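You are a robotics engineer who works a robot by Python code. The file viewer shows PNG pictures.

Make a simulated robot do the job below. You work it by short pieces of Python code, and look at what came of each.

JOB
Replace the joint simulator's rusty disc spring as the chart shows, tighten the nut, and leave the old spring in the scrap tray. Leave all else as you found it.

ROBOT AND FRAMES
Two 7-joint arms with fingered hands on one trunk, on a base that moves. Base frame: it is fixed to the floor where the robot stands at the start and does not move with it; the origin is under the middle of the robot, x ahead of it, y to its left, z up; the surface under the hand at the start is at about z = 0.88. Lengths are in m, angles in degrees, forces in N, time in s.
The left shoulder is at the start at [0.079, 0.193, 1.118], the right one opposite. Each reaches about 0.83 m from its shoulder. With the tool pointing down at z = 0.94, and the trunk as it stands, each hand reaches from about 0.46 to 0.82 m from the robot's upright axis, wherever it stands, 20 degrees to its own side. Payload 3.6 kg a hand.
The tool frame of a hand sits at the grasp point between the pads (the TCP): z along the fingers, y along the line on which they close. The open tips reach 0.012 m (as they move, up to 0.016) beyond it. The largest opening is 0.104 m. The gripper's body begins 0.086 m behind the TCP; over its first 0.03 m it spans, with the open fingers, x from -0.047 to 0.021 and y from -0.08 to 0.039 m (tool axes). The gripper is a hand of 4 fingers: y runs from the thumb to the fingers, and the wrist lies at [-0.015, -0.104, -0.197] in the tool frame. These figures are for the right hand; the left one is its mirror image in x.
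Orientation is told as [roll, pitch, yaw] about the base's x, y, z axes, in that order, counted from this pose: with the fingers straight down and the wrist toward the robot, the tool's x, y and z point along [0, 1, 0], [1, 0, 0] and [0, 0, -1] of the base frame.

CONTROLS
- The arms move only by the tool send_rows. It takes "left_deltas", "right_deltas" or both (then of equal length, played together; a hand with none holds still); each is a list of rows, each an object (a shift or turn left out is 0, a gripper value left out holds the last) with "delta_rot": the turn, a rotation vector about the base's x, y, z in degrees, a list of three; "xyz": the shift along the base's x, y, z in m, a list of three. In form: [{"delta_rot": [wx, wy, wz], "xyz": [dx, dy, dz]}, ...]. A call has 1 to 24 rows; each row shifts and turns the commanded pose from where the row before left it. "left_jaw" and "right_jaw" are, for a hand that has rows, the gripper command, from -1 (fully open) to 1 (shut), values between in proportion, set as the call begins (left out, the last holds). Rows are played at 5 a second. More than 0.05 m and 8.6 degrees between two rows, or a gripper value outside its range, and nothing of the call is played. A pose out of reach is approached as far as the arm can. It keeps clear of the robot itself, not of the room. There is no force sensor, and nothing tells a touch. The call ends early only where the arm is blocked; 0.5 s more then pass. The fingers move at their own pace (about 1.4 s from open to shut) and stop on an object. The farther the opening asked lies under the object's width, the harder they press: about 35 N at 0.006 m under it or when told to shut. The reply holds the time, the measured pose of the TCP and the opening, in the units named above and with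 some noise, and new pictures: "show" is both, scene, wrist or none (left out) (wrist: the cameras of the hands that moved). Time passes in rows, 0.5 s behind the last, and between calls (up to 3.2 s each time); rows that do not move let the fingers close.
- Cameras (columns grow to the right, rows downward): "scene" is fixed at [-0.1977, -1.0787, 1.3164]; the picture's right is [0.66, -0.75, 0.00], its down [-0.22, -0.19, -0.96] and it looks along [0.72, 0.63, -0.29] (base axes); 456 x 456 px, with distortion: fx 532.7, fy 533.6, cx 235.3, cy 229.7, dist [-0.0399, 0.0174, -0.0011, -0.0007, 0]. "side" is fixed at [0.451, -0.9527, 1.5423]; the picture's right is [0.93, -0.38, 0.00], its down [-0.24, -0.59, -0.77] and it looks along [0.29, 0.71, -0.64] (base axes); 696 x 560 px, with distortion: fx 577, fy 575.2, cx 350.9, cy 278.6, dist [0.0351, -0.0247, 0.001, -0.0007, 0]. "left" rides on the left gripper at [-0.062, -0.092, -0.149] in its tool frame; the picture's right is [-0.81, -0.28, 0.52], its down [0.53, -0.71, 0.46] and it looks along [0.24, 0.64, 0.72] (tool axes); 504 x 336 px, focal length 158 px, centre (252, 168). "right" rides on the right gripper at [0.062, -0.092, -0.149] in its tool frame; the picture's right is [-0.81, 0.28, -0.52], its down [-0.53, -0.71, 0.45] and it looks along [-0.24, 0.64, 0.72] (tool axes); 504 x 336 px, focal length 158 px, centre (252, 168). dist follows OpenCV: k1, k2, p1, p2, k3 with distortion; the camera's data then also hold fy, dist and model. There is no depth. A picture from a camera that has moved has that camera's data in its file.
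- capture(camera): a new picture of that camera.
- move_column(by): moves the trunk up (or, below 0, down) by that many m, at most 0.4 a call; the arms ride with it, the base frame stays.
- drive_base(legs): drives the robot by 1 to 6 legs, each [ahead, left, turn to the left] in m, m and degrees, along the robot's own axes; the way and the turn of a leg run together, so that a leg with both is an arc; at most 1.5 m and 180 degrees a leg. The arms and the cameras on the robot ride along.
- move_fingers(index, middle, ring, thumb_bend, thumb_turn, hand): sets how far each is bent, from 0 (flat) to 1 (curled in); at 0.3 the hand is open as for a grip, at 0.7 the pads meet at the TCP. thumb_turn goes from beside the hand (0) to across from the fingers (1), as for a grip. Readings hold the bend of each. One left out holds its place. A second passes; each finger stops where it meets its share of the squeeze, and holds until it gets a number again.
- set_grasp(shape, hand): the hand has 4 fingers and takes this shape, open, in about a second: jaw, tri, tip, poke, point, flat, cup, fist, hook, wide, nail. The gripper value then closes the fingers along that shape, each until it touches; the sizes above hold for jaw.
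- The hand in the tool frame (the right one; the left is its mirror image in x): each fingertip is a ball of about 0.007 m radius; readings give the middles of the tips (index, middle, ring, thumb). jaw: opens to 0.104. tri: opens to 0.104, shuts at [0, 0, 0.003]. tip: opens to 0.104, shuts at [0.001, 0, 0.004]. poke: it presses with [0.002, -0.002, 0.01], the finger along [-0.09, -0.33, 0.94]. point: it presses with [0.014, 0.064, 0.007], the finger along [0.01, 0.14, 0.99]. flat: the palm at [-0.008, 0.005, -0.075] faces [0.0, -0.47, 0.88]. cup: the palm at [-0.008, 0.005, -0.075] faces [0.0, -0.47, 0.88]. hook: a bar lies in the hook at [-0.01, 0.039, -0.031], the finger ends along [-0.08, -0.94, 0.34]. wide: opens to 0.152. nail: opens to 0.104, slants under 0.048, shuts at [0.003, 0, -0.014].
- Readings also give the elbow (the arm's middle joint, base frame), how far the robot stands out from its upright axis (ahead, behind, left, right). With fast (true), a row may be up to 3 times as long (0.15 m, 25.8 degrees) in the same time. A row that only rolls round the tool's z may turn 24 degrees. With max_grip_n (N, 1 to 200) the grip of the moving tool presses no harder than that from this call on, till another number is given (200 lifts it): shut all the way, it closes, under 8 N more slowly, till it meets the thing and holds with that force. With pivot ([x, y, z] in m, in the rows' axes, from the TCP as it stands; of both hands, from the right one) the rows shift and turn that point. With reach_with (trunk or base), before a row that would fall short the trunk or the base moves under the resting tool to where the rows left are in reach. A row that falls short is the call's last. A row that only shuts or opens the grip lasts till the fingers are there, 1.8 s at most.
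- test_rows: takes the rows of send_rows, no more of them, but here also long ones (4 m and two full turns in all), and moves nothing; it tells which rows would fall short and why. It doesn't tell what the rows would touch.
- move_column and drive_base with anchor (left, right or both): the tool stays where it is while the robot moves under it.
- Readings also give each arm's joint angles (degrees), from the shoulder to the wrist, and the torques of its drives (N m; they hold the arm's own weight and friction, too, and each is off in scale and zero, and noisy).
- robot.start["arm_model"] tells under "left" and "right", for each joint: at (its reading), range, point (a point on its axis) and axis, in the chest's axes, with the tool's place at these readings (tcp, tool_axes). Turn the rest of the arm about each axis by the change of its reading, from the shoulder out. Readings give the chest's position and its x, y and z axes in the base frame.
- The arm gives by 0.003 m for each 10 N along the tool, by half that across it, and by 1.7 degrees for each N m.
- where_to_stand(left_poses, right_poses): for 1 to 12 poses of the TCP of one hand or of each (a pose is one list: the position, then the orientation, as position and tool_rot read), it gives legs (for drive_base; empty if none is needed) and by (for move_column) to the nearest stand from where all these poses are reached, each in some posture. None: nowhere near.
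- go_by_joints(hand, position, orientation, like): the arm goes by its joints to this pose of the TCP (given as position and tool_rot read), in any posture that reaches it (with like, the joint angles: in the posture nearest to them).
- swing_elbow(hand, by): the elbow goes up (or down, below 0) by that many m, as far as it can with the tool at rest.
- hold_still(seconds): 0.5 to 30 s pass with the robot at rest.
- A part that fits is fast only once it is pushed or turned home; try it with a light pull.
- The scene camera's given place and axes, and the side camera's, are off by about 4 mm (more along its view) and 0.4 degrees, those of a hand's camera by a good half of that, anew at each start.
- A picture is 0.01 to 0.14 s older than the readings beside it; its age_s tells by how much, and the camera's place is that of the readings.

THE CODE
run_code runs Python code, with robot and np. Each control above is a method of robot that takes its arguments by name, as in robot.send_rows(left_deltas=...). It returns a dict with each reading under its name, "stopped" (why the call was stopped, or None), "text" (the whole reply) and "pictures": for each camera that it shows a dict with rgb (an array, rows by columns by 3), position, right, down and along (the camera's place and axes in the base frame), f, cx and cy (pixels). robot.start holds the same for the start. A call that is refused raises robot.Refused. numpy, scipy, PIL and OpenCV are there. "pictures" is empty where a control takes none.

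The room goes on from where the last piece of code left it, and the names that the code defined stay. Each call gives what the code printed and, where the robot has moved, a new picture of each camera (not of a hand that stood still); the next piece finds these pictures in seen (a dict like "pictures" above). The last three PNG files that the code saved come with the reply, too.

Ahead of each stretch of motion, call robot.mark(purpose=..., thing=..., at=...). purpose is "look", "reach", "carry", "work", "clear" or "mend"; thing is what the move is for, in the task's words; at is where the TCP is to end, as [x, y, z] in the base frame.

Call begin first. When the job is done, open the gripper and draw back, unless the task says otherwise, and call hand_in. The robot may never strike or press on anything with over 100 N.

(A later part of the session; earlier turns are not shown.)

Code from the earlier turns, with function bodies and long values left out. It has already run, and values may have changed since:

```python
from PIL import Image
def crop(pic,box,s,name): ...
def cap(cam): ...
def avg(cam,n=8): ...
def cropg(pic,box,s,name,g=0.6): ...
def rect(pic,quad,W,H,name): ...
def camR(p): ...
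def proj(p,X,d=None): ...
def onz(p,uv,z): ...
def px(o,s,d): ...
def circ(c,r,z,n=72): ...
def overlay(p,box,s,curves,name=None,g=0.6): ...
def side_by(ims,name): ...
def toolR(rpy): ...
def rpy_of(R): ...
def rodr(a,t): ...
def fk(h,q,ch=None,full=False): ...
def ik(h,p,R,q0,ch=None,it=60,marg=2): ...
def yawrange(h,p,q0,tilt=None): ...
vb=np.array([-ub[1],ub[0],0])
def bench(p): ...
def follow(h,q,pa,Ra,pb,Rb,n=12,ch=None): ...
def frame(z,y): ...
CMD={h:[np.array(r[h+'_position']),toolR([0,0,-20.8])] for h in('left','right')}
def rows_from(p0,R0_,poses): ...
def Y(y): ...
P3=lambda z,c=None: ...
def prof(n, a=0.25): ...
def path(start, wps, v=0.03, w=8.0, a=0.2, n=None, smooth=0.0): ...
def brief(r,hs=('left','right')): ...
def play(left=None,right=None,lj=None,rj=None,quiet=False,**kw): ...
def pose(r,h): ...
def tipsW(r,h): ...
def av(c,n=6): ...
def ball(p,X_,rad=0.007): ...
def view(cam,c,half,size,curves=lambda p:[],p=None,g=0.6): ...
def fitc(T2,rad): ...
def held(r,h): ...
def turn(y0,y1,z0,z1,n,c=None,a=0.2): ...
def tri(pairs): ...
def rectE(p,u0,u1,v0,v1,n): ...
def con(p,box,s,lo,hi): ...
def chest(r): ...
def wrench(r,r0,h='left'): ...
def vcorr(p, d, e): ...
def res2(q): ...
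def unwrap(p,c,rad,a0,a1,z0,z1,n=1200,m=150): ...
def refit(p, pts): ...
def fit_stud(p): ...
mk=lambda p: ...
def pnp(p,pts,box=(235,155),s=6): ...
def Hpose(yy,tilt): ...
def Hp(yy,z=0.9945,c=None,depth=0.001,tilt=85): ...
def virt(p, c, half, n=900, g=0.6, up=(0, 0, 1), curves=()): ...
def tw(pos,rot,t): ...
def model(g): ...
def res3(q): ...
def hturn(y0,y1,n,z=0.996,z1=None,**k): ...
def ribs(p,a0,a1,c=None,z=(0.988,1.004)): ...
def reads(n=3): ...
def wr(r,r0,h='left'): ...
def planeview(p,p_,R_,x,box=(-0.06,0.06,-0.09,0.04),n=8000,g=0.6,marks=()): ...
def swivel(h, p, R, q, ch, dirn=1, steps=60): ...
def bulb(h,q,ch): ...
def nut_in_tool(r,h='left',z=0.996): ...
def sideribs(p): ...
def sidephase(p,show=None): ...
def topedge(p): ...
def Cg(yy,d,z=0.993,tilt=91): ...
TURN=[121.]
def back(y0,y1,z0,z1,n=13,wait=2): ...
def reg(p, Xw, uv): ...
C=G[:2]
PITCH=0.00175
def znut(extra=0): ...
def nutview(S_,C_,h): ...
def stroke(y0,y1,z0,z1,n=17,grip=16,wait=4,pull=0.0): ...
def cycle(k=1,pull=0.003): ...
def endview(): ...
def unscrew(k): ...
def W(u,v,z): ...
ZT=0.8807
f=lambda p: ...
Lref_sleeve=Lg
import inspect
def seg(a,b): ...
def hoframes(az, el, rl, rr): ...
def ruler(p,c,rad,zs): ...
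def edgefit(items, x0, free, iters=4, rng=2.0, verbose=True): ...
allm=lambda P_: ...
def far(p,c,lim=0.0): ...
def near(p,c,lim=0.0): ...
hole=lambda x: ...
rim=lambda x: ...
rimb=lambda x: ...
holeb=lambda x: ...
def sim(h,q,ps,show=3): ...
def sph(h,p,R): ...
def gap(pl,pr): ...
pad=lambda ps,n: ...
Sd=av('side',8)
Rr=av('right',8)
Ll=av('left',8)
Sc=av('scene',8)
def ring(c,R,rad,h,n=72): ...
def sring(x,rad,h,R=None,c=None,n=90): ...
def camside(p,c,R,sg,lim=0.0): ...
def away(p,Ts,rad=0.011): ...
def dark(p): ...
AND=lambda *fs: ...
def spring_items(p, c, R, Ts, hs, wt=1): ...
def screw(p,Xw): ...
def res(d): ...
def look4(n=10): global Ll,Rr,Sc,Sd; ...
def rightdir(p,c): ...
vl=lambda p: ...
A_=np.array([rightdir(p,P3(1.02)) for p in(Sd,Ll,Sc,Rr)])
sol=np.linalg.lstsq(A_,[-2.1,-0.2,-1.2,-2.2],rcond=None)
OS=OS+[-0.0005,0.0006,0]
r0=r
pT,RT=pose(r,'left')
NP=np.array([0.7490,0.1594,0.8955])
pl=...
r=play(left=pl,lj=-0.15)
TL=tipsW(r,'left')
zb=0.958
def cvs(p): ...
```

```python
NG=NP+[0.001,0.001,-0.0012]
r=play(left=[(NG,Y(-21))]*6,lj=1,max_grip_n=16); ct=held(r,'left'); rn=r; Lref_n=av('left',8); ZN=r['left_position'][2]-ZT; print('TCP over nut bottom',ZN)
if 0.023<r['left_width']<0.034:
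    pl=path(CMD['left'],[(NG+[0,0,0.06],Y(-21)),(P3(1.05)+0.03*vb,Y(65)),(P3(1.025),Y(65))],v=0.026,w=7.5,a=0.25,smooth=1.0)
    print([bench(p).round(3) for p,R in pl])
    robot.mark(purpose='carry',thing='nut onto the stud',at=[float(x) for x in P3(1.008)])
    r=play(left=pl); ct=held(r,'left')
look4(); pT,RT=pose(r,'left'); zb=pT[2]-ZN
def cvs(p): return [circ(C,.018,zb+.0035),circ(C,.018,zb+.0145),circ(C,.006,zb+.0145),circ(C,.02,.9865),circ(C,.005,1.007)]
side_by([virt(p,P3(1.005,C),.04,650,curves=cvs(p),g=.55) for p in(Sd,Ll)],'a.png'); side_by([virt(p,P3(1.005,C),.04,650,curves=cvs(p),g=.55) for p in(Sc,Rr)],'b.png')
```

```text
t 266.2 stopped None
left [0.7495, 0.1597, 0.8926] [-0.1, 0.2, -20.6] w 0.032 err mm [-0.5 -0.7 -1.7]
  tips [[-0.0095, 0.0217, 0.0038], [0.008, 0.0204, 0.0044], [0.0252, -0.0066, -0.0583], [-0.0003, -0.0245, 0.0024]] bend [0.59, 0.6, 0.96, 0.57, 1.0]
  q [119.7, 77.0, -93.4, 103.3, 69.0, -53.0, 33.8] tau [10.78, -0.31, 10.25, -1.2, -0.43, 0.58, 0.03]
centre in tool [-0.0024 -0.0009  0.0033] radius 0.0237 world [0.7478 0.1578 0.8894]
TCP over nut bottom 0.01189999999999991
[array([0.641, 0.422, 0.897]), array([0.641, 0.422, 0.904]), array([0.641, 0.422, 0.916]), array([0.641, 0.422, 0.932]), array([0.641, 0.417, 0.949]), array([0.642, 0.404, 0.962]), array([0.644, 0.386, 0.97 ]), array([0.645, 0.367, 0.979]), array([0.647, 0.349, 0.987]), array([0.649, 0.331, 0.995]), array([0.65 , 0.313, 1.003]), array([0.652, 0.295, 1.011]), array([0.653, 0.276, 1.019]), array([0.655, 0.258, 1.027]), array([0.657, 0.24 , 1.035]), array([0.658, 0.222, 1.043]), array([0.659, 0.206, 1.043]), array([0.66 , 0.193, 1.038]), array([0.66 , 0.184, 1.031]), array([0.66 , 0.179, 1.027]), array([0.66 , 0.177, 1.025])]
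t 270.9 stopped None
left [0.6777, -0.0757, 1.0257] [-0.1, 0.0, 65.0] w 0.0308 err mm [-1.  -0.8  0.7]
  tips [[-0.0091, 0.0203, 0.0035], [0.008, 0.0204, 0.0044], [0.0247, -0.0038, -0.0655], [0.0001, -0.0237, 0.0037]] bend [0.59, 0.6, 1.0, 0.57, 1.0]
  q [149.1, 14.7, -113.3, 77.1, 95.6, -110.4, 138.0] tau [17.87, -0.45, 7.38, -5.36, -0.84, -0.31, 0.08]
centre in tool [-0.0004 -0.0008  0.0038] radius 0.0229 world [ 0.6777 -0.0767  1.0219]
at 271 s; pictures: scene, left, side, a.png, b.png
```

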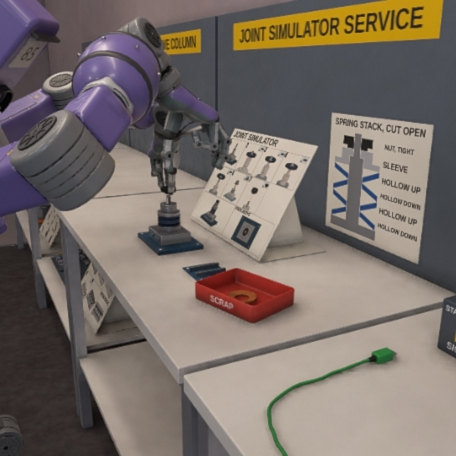

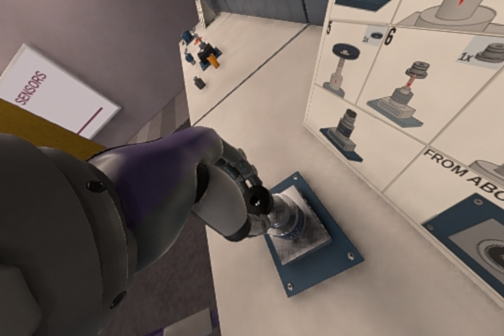

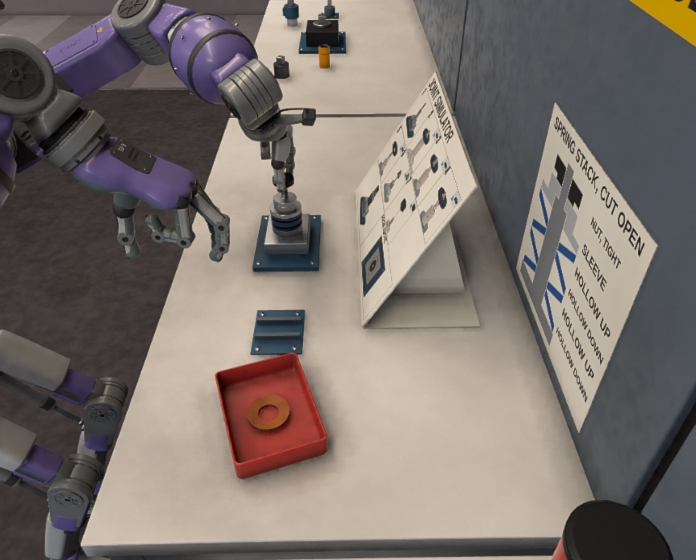

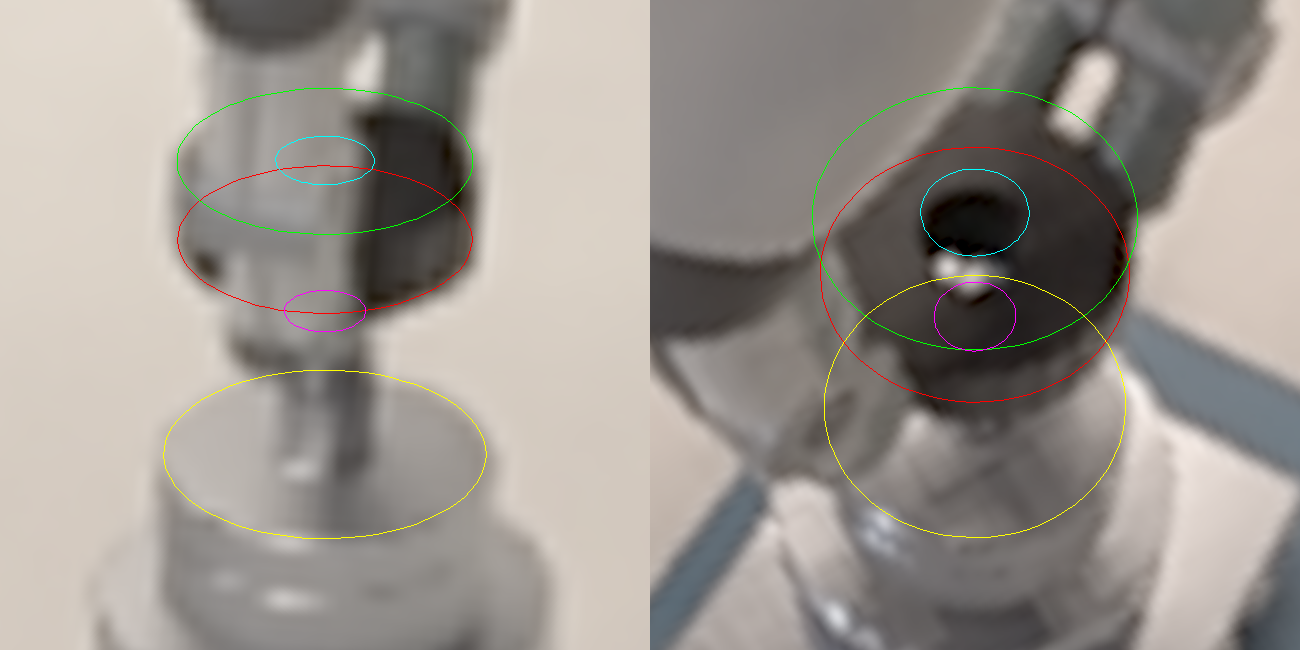

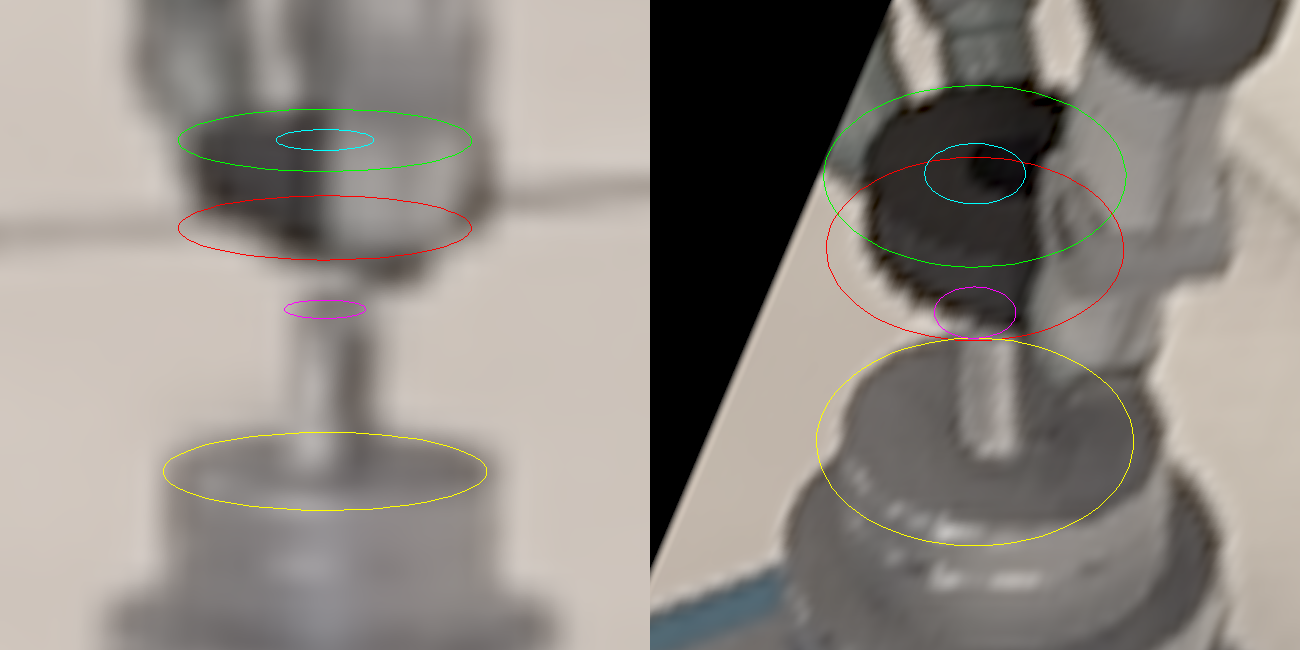

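```python
ON=np.array([0.0003,0.0015,0]); r0=r
r=play(left=[(P3(1.0225)+ON,Y(65)),(P3(1.020)+ON,Y(65))]); ct=held(r,'left')
look4(); pT,RT=pose(r,'left'); zb=pT[2]-ZN
side_by([virt(p,P3(1.005,C),.04,650,curves=cvs(p),g=.55) for p in(Sd,Ll)],'a.png'); side_by([virt(p,P3(1.005,C),.04,650,curves=cvs(p),g=.55) for p in(Sc,Rr)],'b.png')
```

```text
t 271.8 stopped None
left [0.6792, -0.0745, 1.0198] [-0.1, 0.0, 65.0] w 0.0308 err mm [ 0.2 -1.1 -0.2]
  tips [[-0.0091, 0.0203, 0.0035], [0.008, 0.0204, 0.0044], [0.0247, -0.0038, -0.0655], [0.0001, -0.0237, 0.0037]] bend [0.59, 0.6, 1.0, 0.57, 1.0]
  q [148.7, 15.0, -113.4, 77.5, 95.2, -110.1, 138.3] tau [18.37, 0.05, 7.19, -5.4, -0.67, -0.33, 0.13]
centre in tool [-0.0004 -0.0008  0.0038] radius 0.0229 world [ 0.6792 -0.0755  1.016 ]
at 272 s; pictures: scene, left, side, a.png, b.png
```

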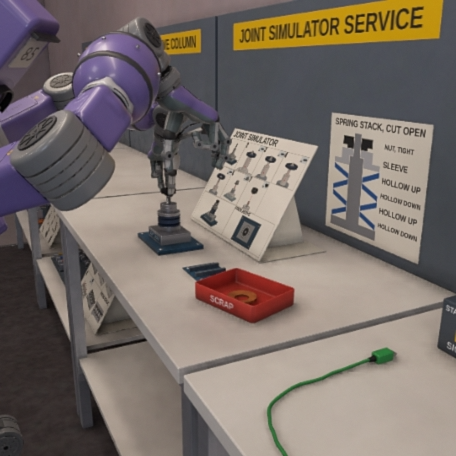

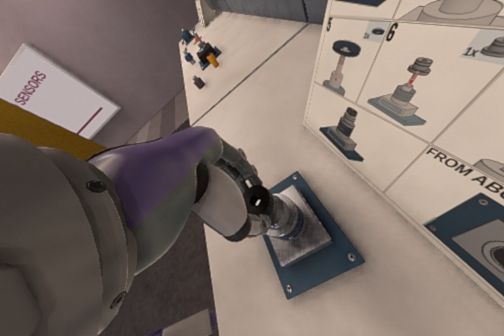

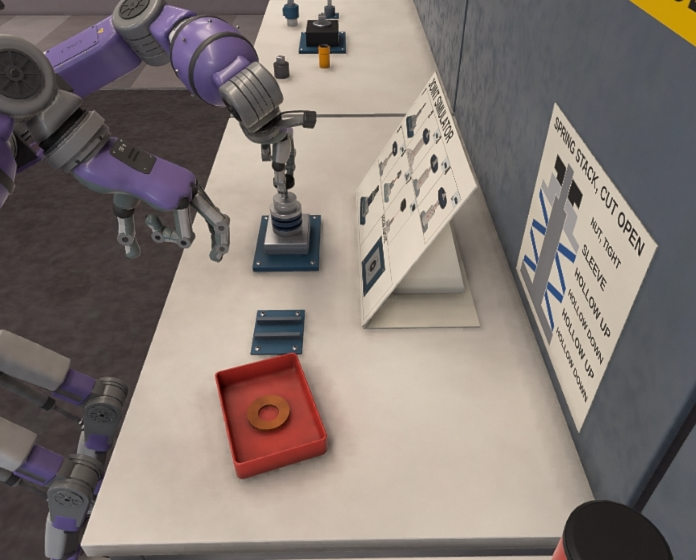

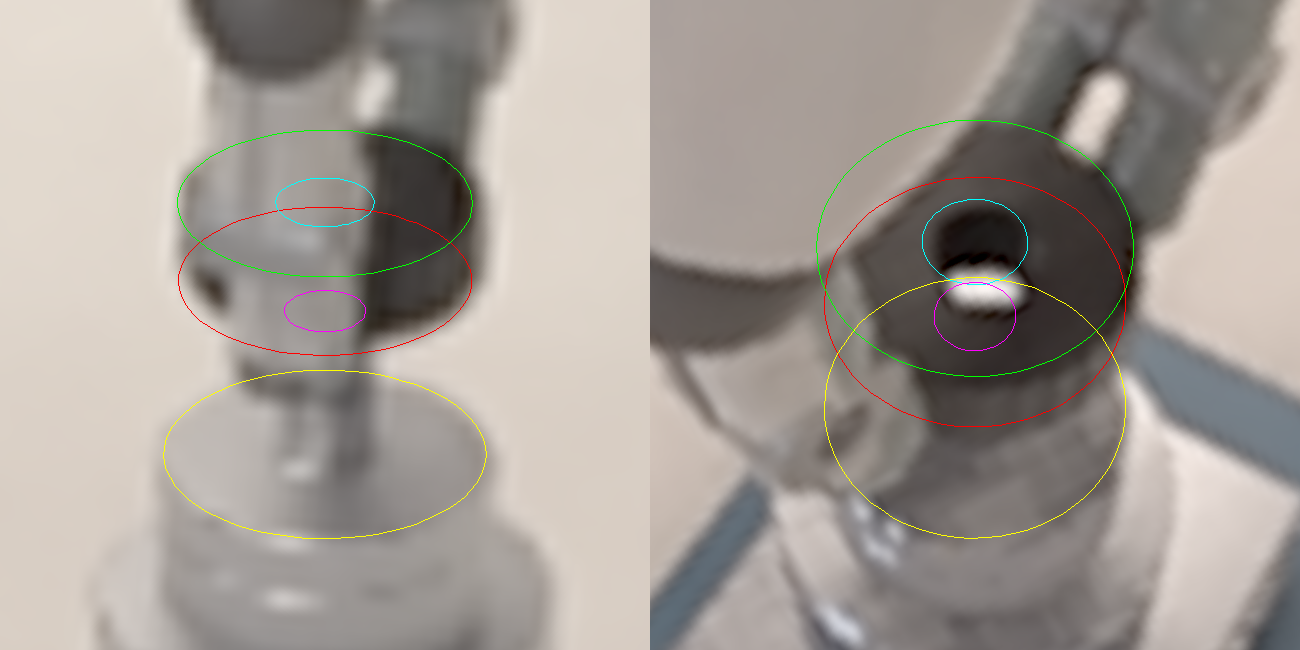

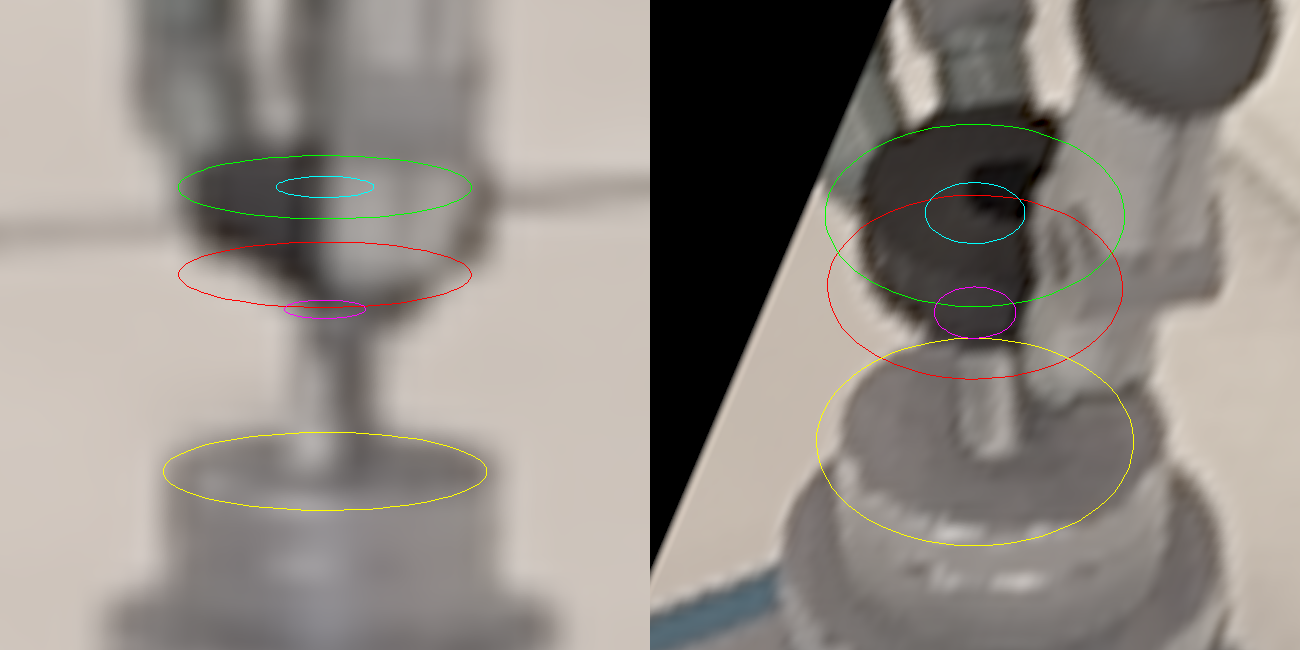

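```python
ON=ON+[-0.0006,0,0]; r0=r
r=play(left=[(P3(z)+ON,Y(65)) for z in(1.0185,1.0165,1.014,1.0115,1.009,1.007,1.0055)]); ct=held(r,'left'); w_=wr(r,r0)
look4(); pT,RT=pose(r,'left'); zb=pT[2]-ZN
side_by([virt(p,P3(1.0,C),.04,650,curves=cvs(p),g=.55) for p in(Sd,Ll)],'a.png'); side_by([virt(p,P3(1.0,C),.04,650,curves=cvs(p),g=.55) for p in(Sc,Rr)],'b.png')
```

```text
t 273.3 stopped None
left [0.6779, -0.0749, 1.0065] [-0.1, 0.0, 64.9] w 0.0287 err mm [-0.5 -1.5  1. ]
  tips [[-0.0091, 0.0203, 0.0035], [0.0099, 0.0204, 0.0037], [0.0247, -0.0038, -0.0655], [0.0001, -0.0237, 0.0037]] bend [0.59, 0.6, 1.0, 0.57, 1.0]
  q [147.3, 15.3, -113.7, 78.6, 94.5, -109.0, 139.6] tau [17.15, 0.04, 5.6, -6.02, -1.26, -0.38, 0.12]
centre in tool [ 0.0005 -0.0007  0.0037] radius 0.0231 world [ 0.6772 -0.0753  1.0028]
dtau [-1.22 -0.01 -1.59 -0.62 -0.59 -0.05 -0.01] F [ 3.2  1.7 -2.6] M [ 0.14 -0.02 -0.09] sd Mz 0.08
at 273 s; pictures: scene, left, side, a.png, b.png
```

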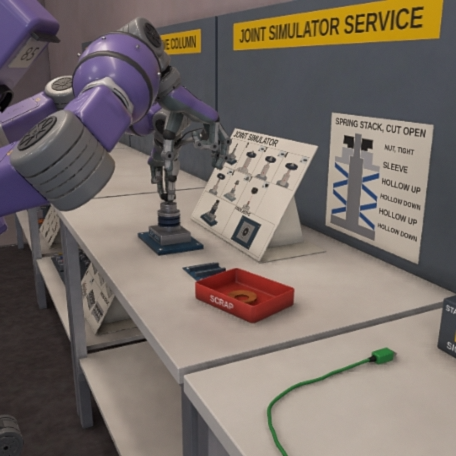

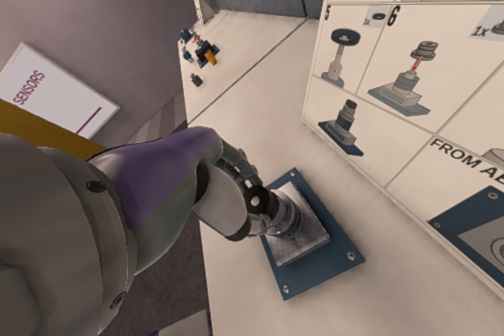

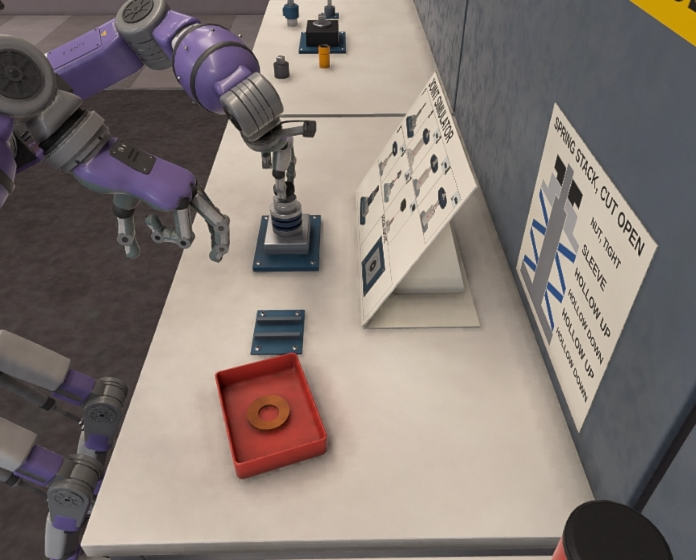

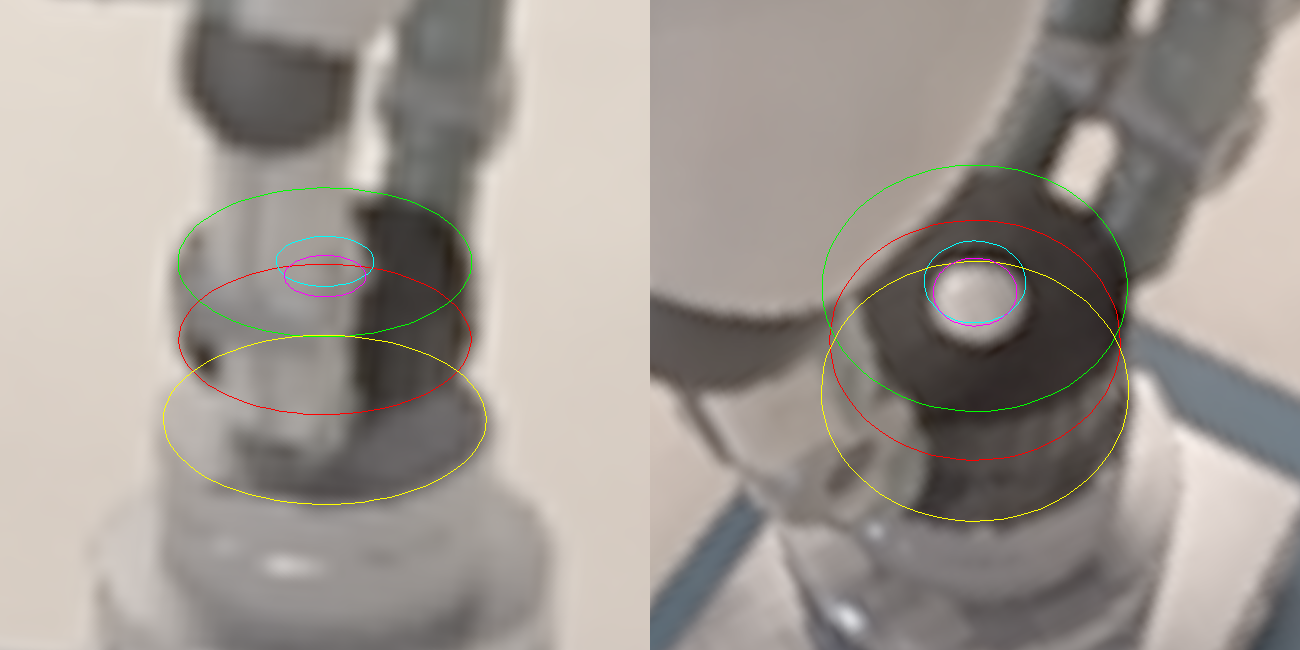

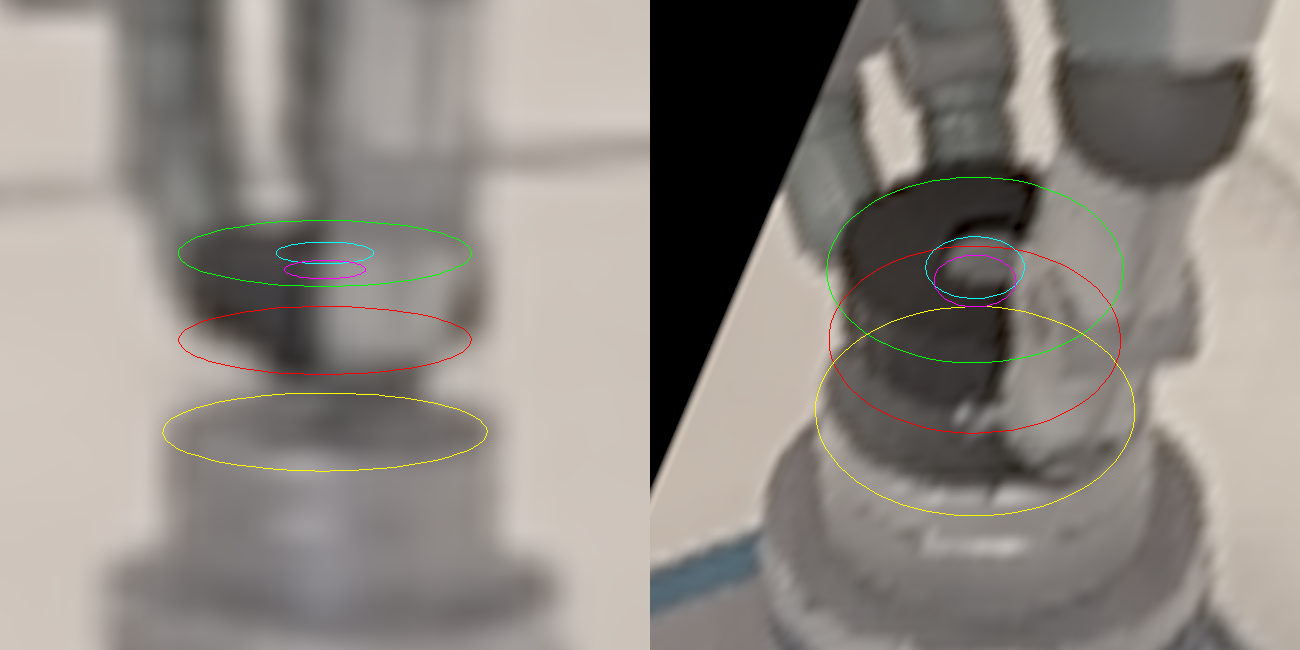

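```python
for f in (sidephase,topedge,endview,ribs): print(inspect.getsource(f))
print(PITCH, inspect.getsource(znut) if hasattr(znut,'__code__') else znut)
robot.mark(purpose='work',thing='nut: screw it down',at=[float(x) for x in P3(1.004)])
ts=prof(17,0.2)
r=play(left=[(P3(1.0050-0.0012*t)+ON*(1-min(1,(i+1)/8)),Y(65-200*t)) for i,t in enumerate(ts)],max_grip_n=16); TURN[0]=-200
print(r["left joints allow a turn about the tool's z of"])
r=back(-135,65,1.0038,1.0045); brief(r,['left'])
look4(); print(topedge(Sd))
side_by([virt(p,P3(1.0,C),.04,460,curves=cvs(p),g=.55) for p in(Sd,Ll,Sc)],'a.png')
```

```text
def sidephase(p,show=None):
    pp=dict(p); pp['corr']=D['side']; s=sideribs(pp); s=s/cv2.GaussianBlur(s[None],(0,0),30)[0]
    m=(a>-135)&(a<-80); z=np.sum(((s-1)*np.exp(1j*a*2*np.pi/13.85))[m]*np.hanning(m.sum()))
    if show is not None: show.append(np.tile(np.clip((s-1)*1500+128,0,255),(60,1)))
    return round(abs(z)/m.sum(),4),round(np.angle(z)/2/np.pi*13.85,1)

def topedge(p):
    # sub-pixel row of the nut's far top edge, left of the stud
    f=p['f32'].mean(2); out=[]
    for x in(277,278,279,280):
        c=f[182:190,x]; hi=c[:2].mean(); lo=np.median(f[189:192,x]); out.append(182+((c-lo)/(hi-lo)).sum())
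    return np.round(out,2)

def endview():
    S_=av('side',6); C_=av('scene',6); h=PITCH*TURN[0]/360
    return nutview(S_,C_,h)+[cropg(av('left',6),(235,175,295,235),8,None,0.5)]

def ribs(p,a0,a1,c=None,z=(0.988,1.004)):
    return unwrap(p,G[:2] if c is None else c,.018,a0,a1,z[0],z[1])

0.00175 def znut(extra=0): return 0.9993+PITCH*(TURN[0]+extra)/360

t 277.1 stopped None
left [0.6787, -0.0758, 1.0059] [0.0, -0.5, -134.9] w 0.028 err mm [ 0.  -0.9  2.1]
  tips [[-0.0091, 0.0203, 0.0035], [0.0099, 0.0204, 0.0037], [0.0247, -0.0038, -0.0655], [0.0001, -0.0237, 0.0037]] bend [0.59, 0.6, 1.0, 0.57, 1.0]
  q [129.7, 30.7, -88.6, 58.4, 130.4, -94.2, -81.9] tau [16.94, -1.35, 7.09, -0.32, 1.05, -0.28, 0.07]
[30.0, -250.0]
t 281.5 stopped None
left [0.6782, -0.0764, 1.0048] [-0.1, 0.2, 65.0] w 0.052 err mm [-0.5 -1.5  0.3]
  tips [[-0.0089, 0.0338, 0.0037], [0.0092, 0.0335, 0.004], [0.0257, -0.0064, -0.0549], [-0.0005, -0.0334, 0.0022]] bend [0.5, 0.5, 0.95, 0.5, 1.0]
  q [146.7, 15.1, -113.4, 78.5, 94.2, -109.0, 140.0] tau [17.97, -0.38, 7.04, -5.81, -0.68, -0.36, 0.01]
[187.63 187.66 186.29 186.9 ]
at 282 s; pictures: scene, left, side, a.png
```

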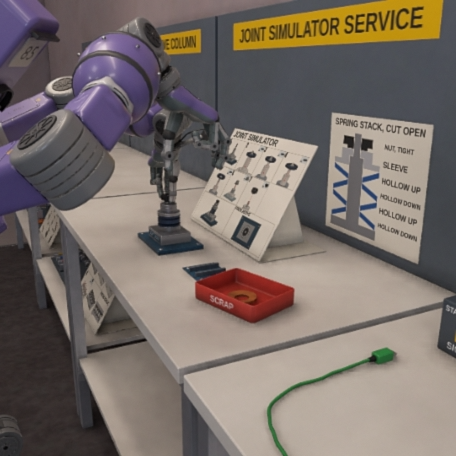

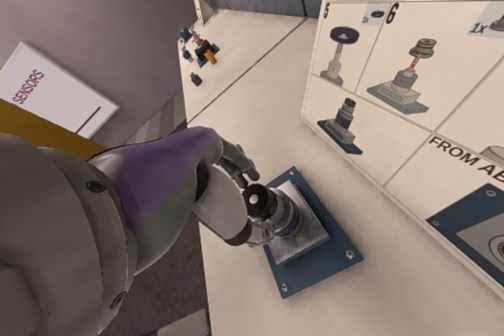

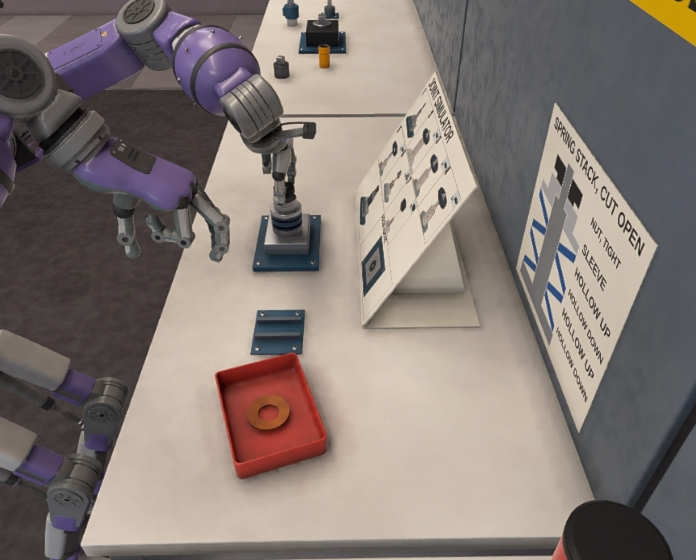

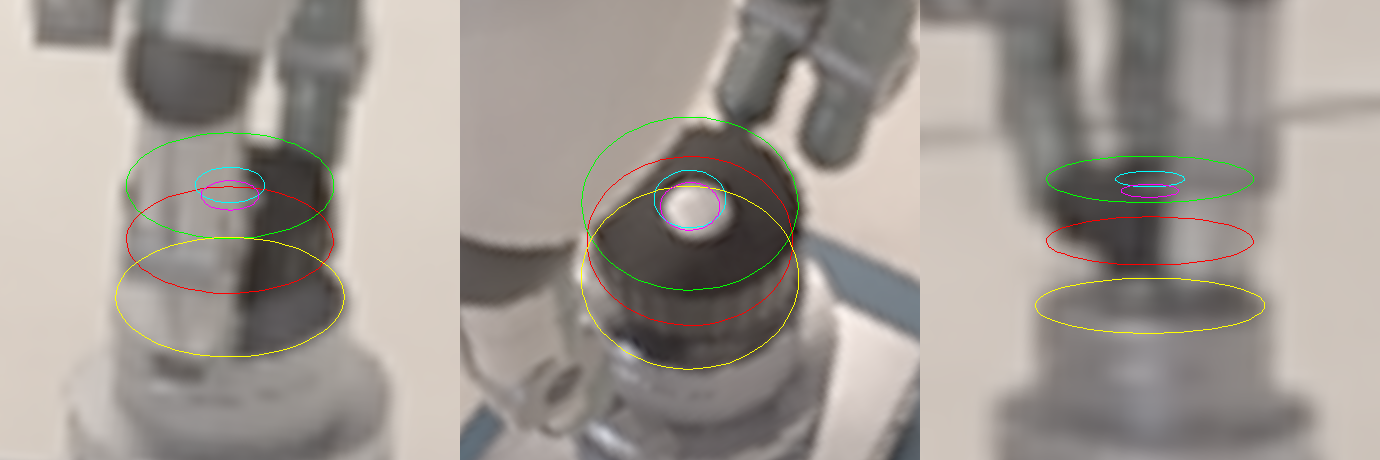

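```python
def zn(): return 1.0060+PITCH*TURN[0]/360
HV=[]
def snap():
    S_=av('side',6); C_=av('scene',6); h=zn()-0.9993
    def cv(p): return [circ(C,.018,.9905+h),circ(C,.018,1.0015+h),circ(C,.02,.9865),circ(C,.005,1.007)]
    return S_,C_,cv
def down(y0=65,y1=-135,n=17):
    z0=zn(); z1=z0+PITCH*(y1-y0)/360
    return stroke(y0,y1,z0,z1-0.0008,n=n)
ims=[]
for k in range(2):
    r=down(); S_,C_,cv=snap(); a_=[virt(p,P3(1.0,C),.03,330,curves=cv(p),g=.55) for p in(S_,C_)]
    r=back(-135,65,CMD['left'][0][2],zn()); Ll=av('left',6); Rr=av('right',6)
    ims.append(a_+[virt(p,P3(1.0,C),.03,330,curves=cv(p),g=.55) for p in(Ll,Rr)])
side_by(ims[0],'a.png'); side_by(ims[1],'b.png')
```

```text
turn -400 t 287.1 None err [-0.1 -0.7  1.4] [0.2, -0.3, -134.7] w 0.0289 [[-0.0094, 0.0205, 0.0038], [0.0093, 0.0211, 0.0029], [-0.0006, -0.0238, 0.0029]] tau [18.97, -1.52, 8.23, -0.8, 1.06, 0.07, -0.05]
turn -600 t 297.6 None err [-0.9 -1.   1.5] [0.1, 0.1, -134.8] w 0.0287 [[-0.0081, 0.0206, 0.0042], [0.0094, 0.0212, 0.0037], [-0.0003, -0.0238, 0.0024]] tau [18.46, -1.33, 7.83, -1.92, 0.93, 0.41, -0.04]
at 302 s; pictures: scene, side, a.png, b.png
```

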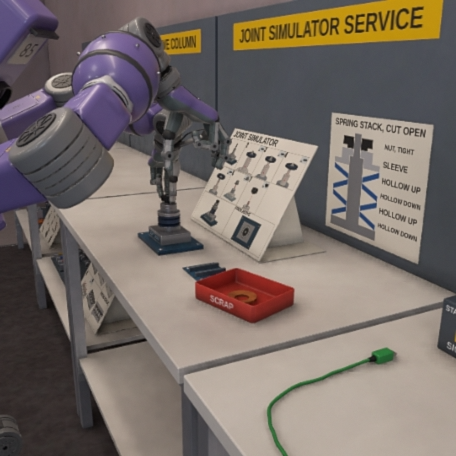

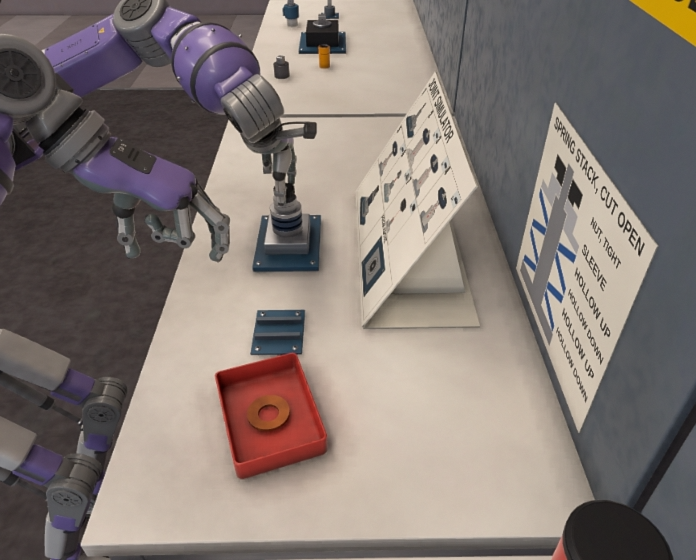

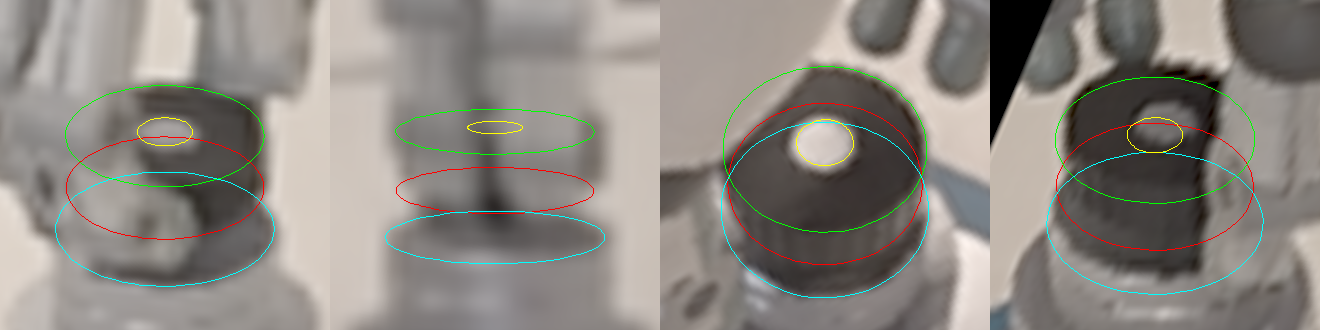

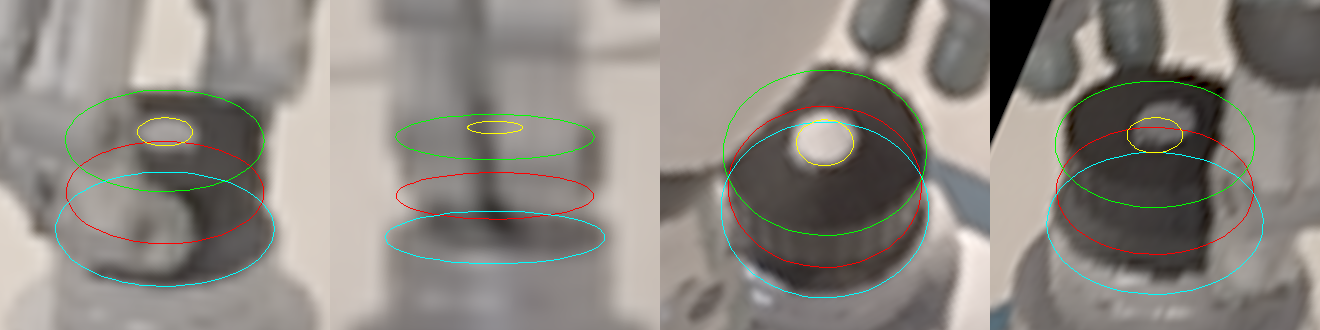

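```python
def vedge(im,xs,y0,y1,sg):
    a=np.array(im).astype(float); out=[]
    bad=(np.abs(a[...,0]-a[...,1])>40)|(np.abs(a[...,2]-a[...,1])>40)
    g=a.mean(2)
    for x in xs:
        c=np.array([np.mean(g[y,x-4:x+5][~bad[y,x-4:x+5]]) if (~bad[y,x-4:x+5]).any() else np.nan for y in range(y0,y1)]); ok=~np.isnan(c); c=np.interp(np.arange(len(c)),np.where(ok)[0],c[ok])
        hi,lo=c[:4].mean(),c[-4:].mean(); out.append(y0+((c-lo)/(hi-lo)).sum())
    return np.round(out,1)
for k in(0,1): print(vedge(ims[k][3],[95,185,200,215],48,100,1),vedge(ims[k][0],[150,170,190],70,112,1))
side_by([ims[0][3].resize((660,660),Image.BICUBIC),ims[1][3].resize((660,660),Image.BICUBIC)],'a.png')
R600=Rr; L600=Ll
```

```text
[81.4 61.4 64.7 67.1] [83.5 83.  82.9]
[87.6 64.3 69.4 73. ] [90.4 88.9 90.9]
at 302 s; pictures: a.png
```

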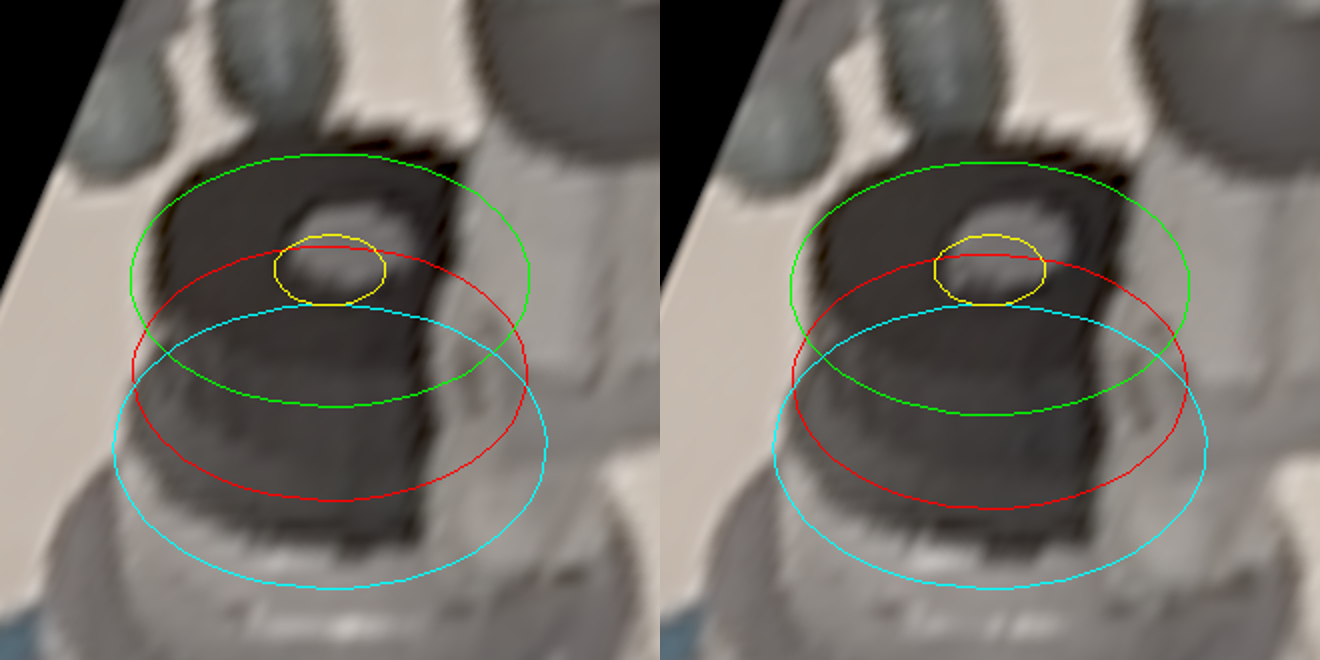

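```python
RS={-600:R600}; SS={}
for k in range(3):
    r=down(); S_,C_,cv=snap(); SS[TURN[0]]=S_
    r=back(-135,65,CMD['left'][0][2],zn()); RS[TURN[0]]=av('right',8)
look4(8)
def common(p): q=dict(p); [q.__setitem__(k,R600[k]) for k in('position','right','down','along')]; return q
vi={k:virt(common(p),P3(1.0,C),.03,330,g=.55) for k,p in RS.items()}
for k in vi: print(k,vedge(vi[k],[95,185,200,215],48,115,1))
side_by(list(vi.values()),'a.png')
side_by([virt(p,P3(1.0,C),.03,440,curves=cv(p),g=.55) for p in(S_,Sc,Ll)],'b.png')
```

```text
turn -800 t 307.8 None err [ 0.3 -1.3  1.9] [-0.2, -0.6, -135.0] w 0.0292 [[-0.0104, 0.0209, 0.0038], [0.009, 0.021, 0.0019], [-0.0009, -0.0243, 0.0033]] tau [19.08, -2.59, 7.13, -0.43, 1.27, -0.25, 0.11]
turn -1000 t 317.5 None err [ 0.3 -1.   3.1] [0.3, -0.2, -135.0] w 0.0285 [[-0.0095, 0.0211, 0.0038], [0.0083, 0.021, 0.004], [-0.0008, -0.0235, 0.0032]] tau [17.65, -1.96, 6.88, -1.19, 0.89, -0.44, 0.1]
turn -1200 t 327.5 None err [-0.3  0.2  2.2] [0.0, -0.1, -135.0] w 0.029 [[-0.0089, 0.0208, 0.0045], [0.0096, 0.0218, 0.0032], [0.0001, -0.0241, 0.0028]] tau [19.88, -1.9, 7.77, -1.74, 0.63, 0.02, -0.03]
-600 [86.1 39.4 52.7 73.9]
-800 [90.7 50.2 66.3 78.7]
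-1000 [93.5 54.6 66.7 81.4]
-1200 [101.5  60.5  76.2  88.1]
at 332 s; pictures: scene, side, a.png, b.png
```

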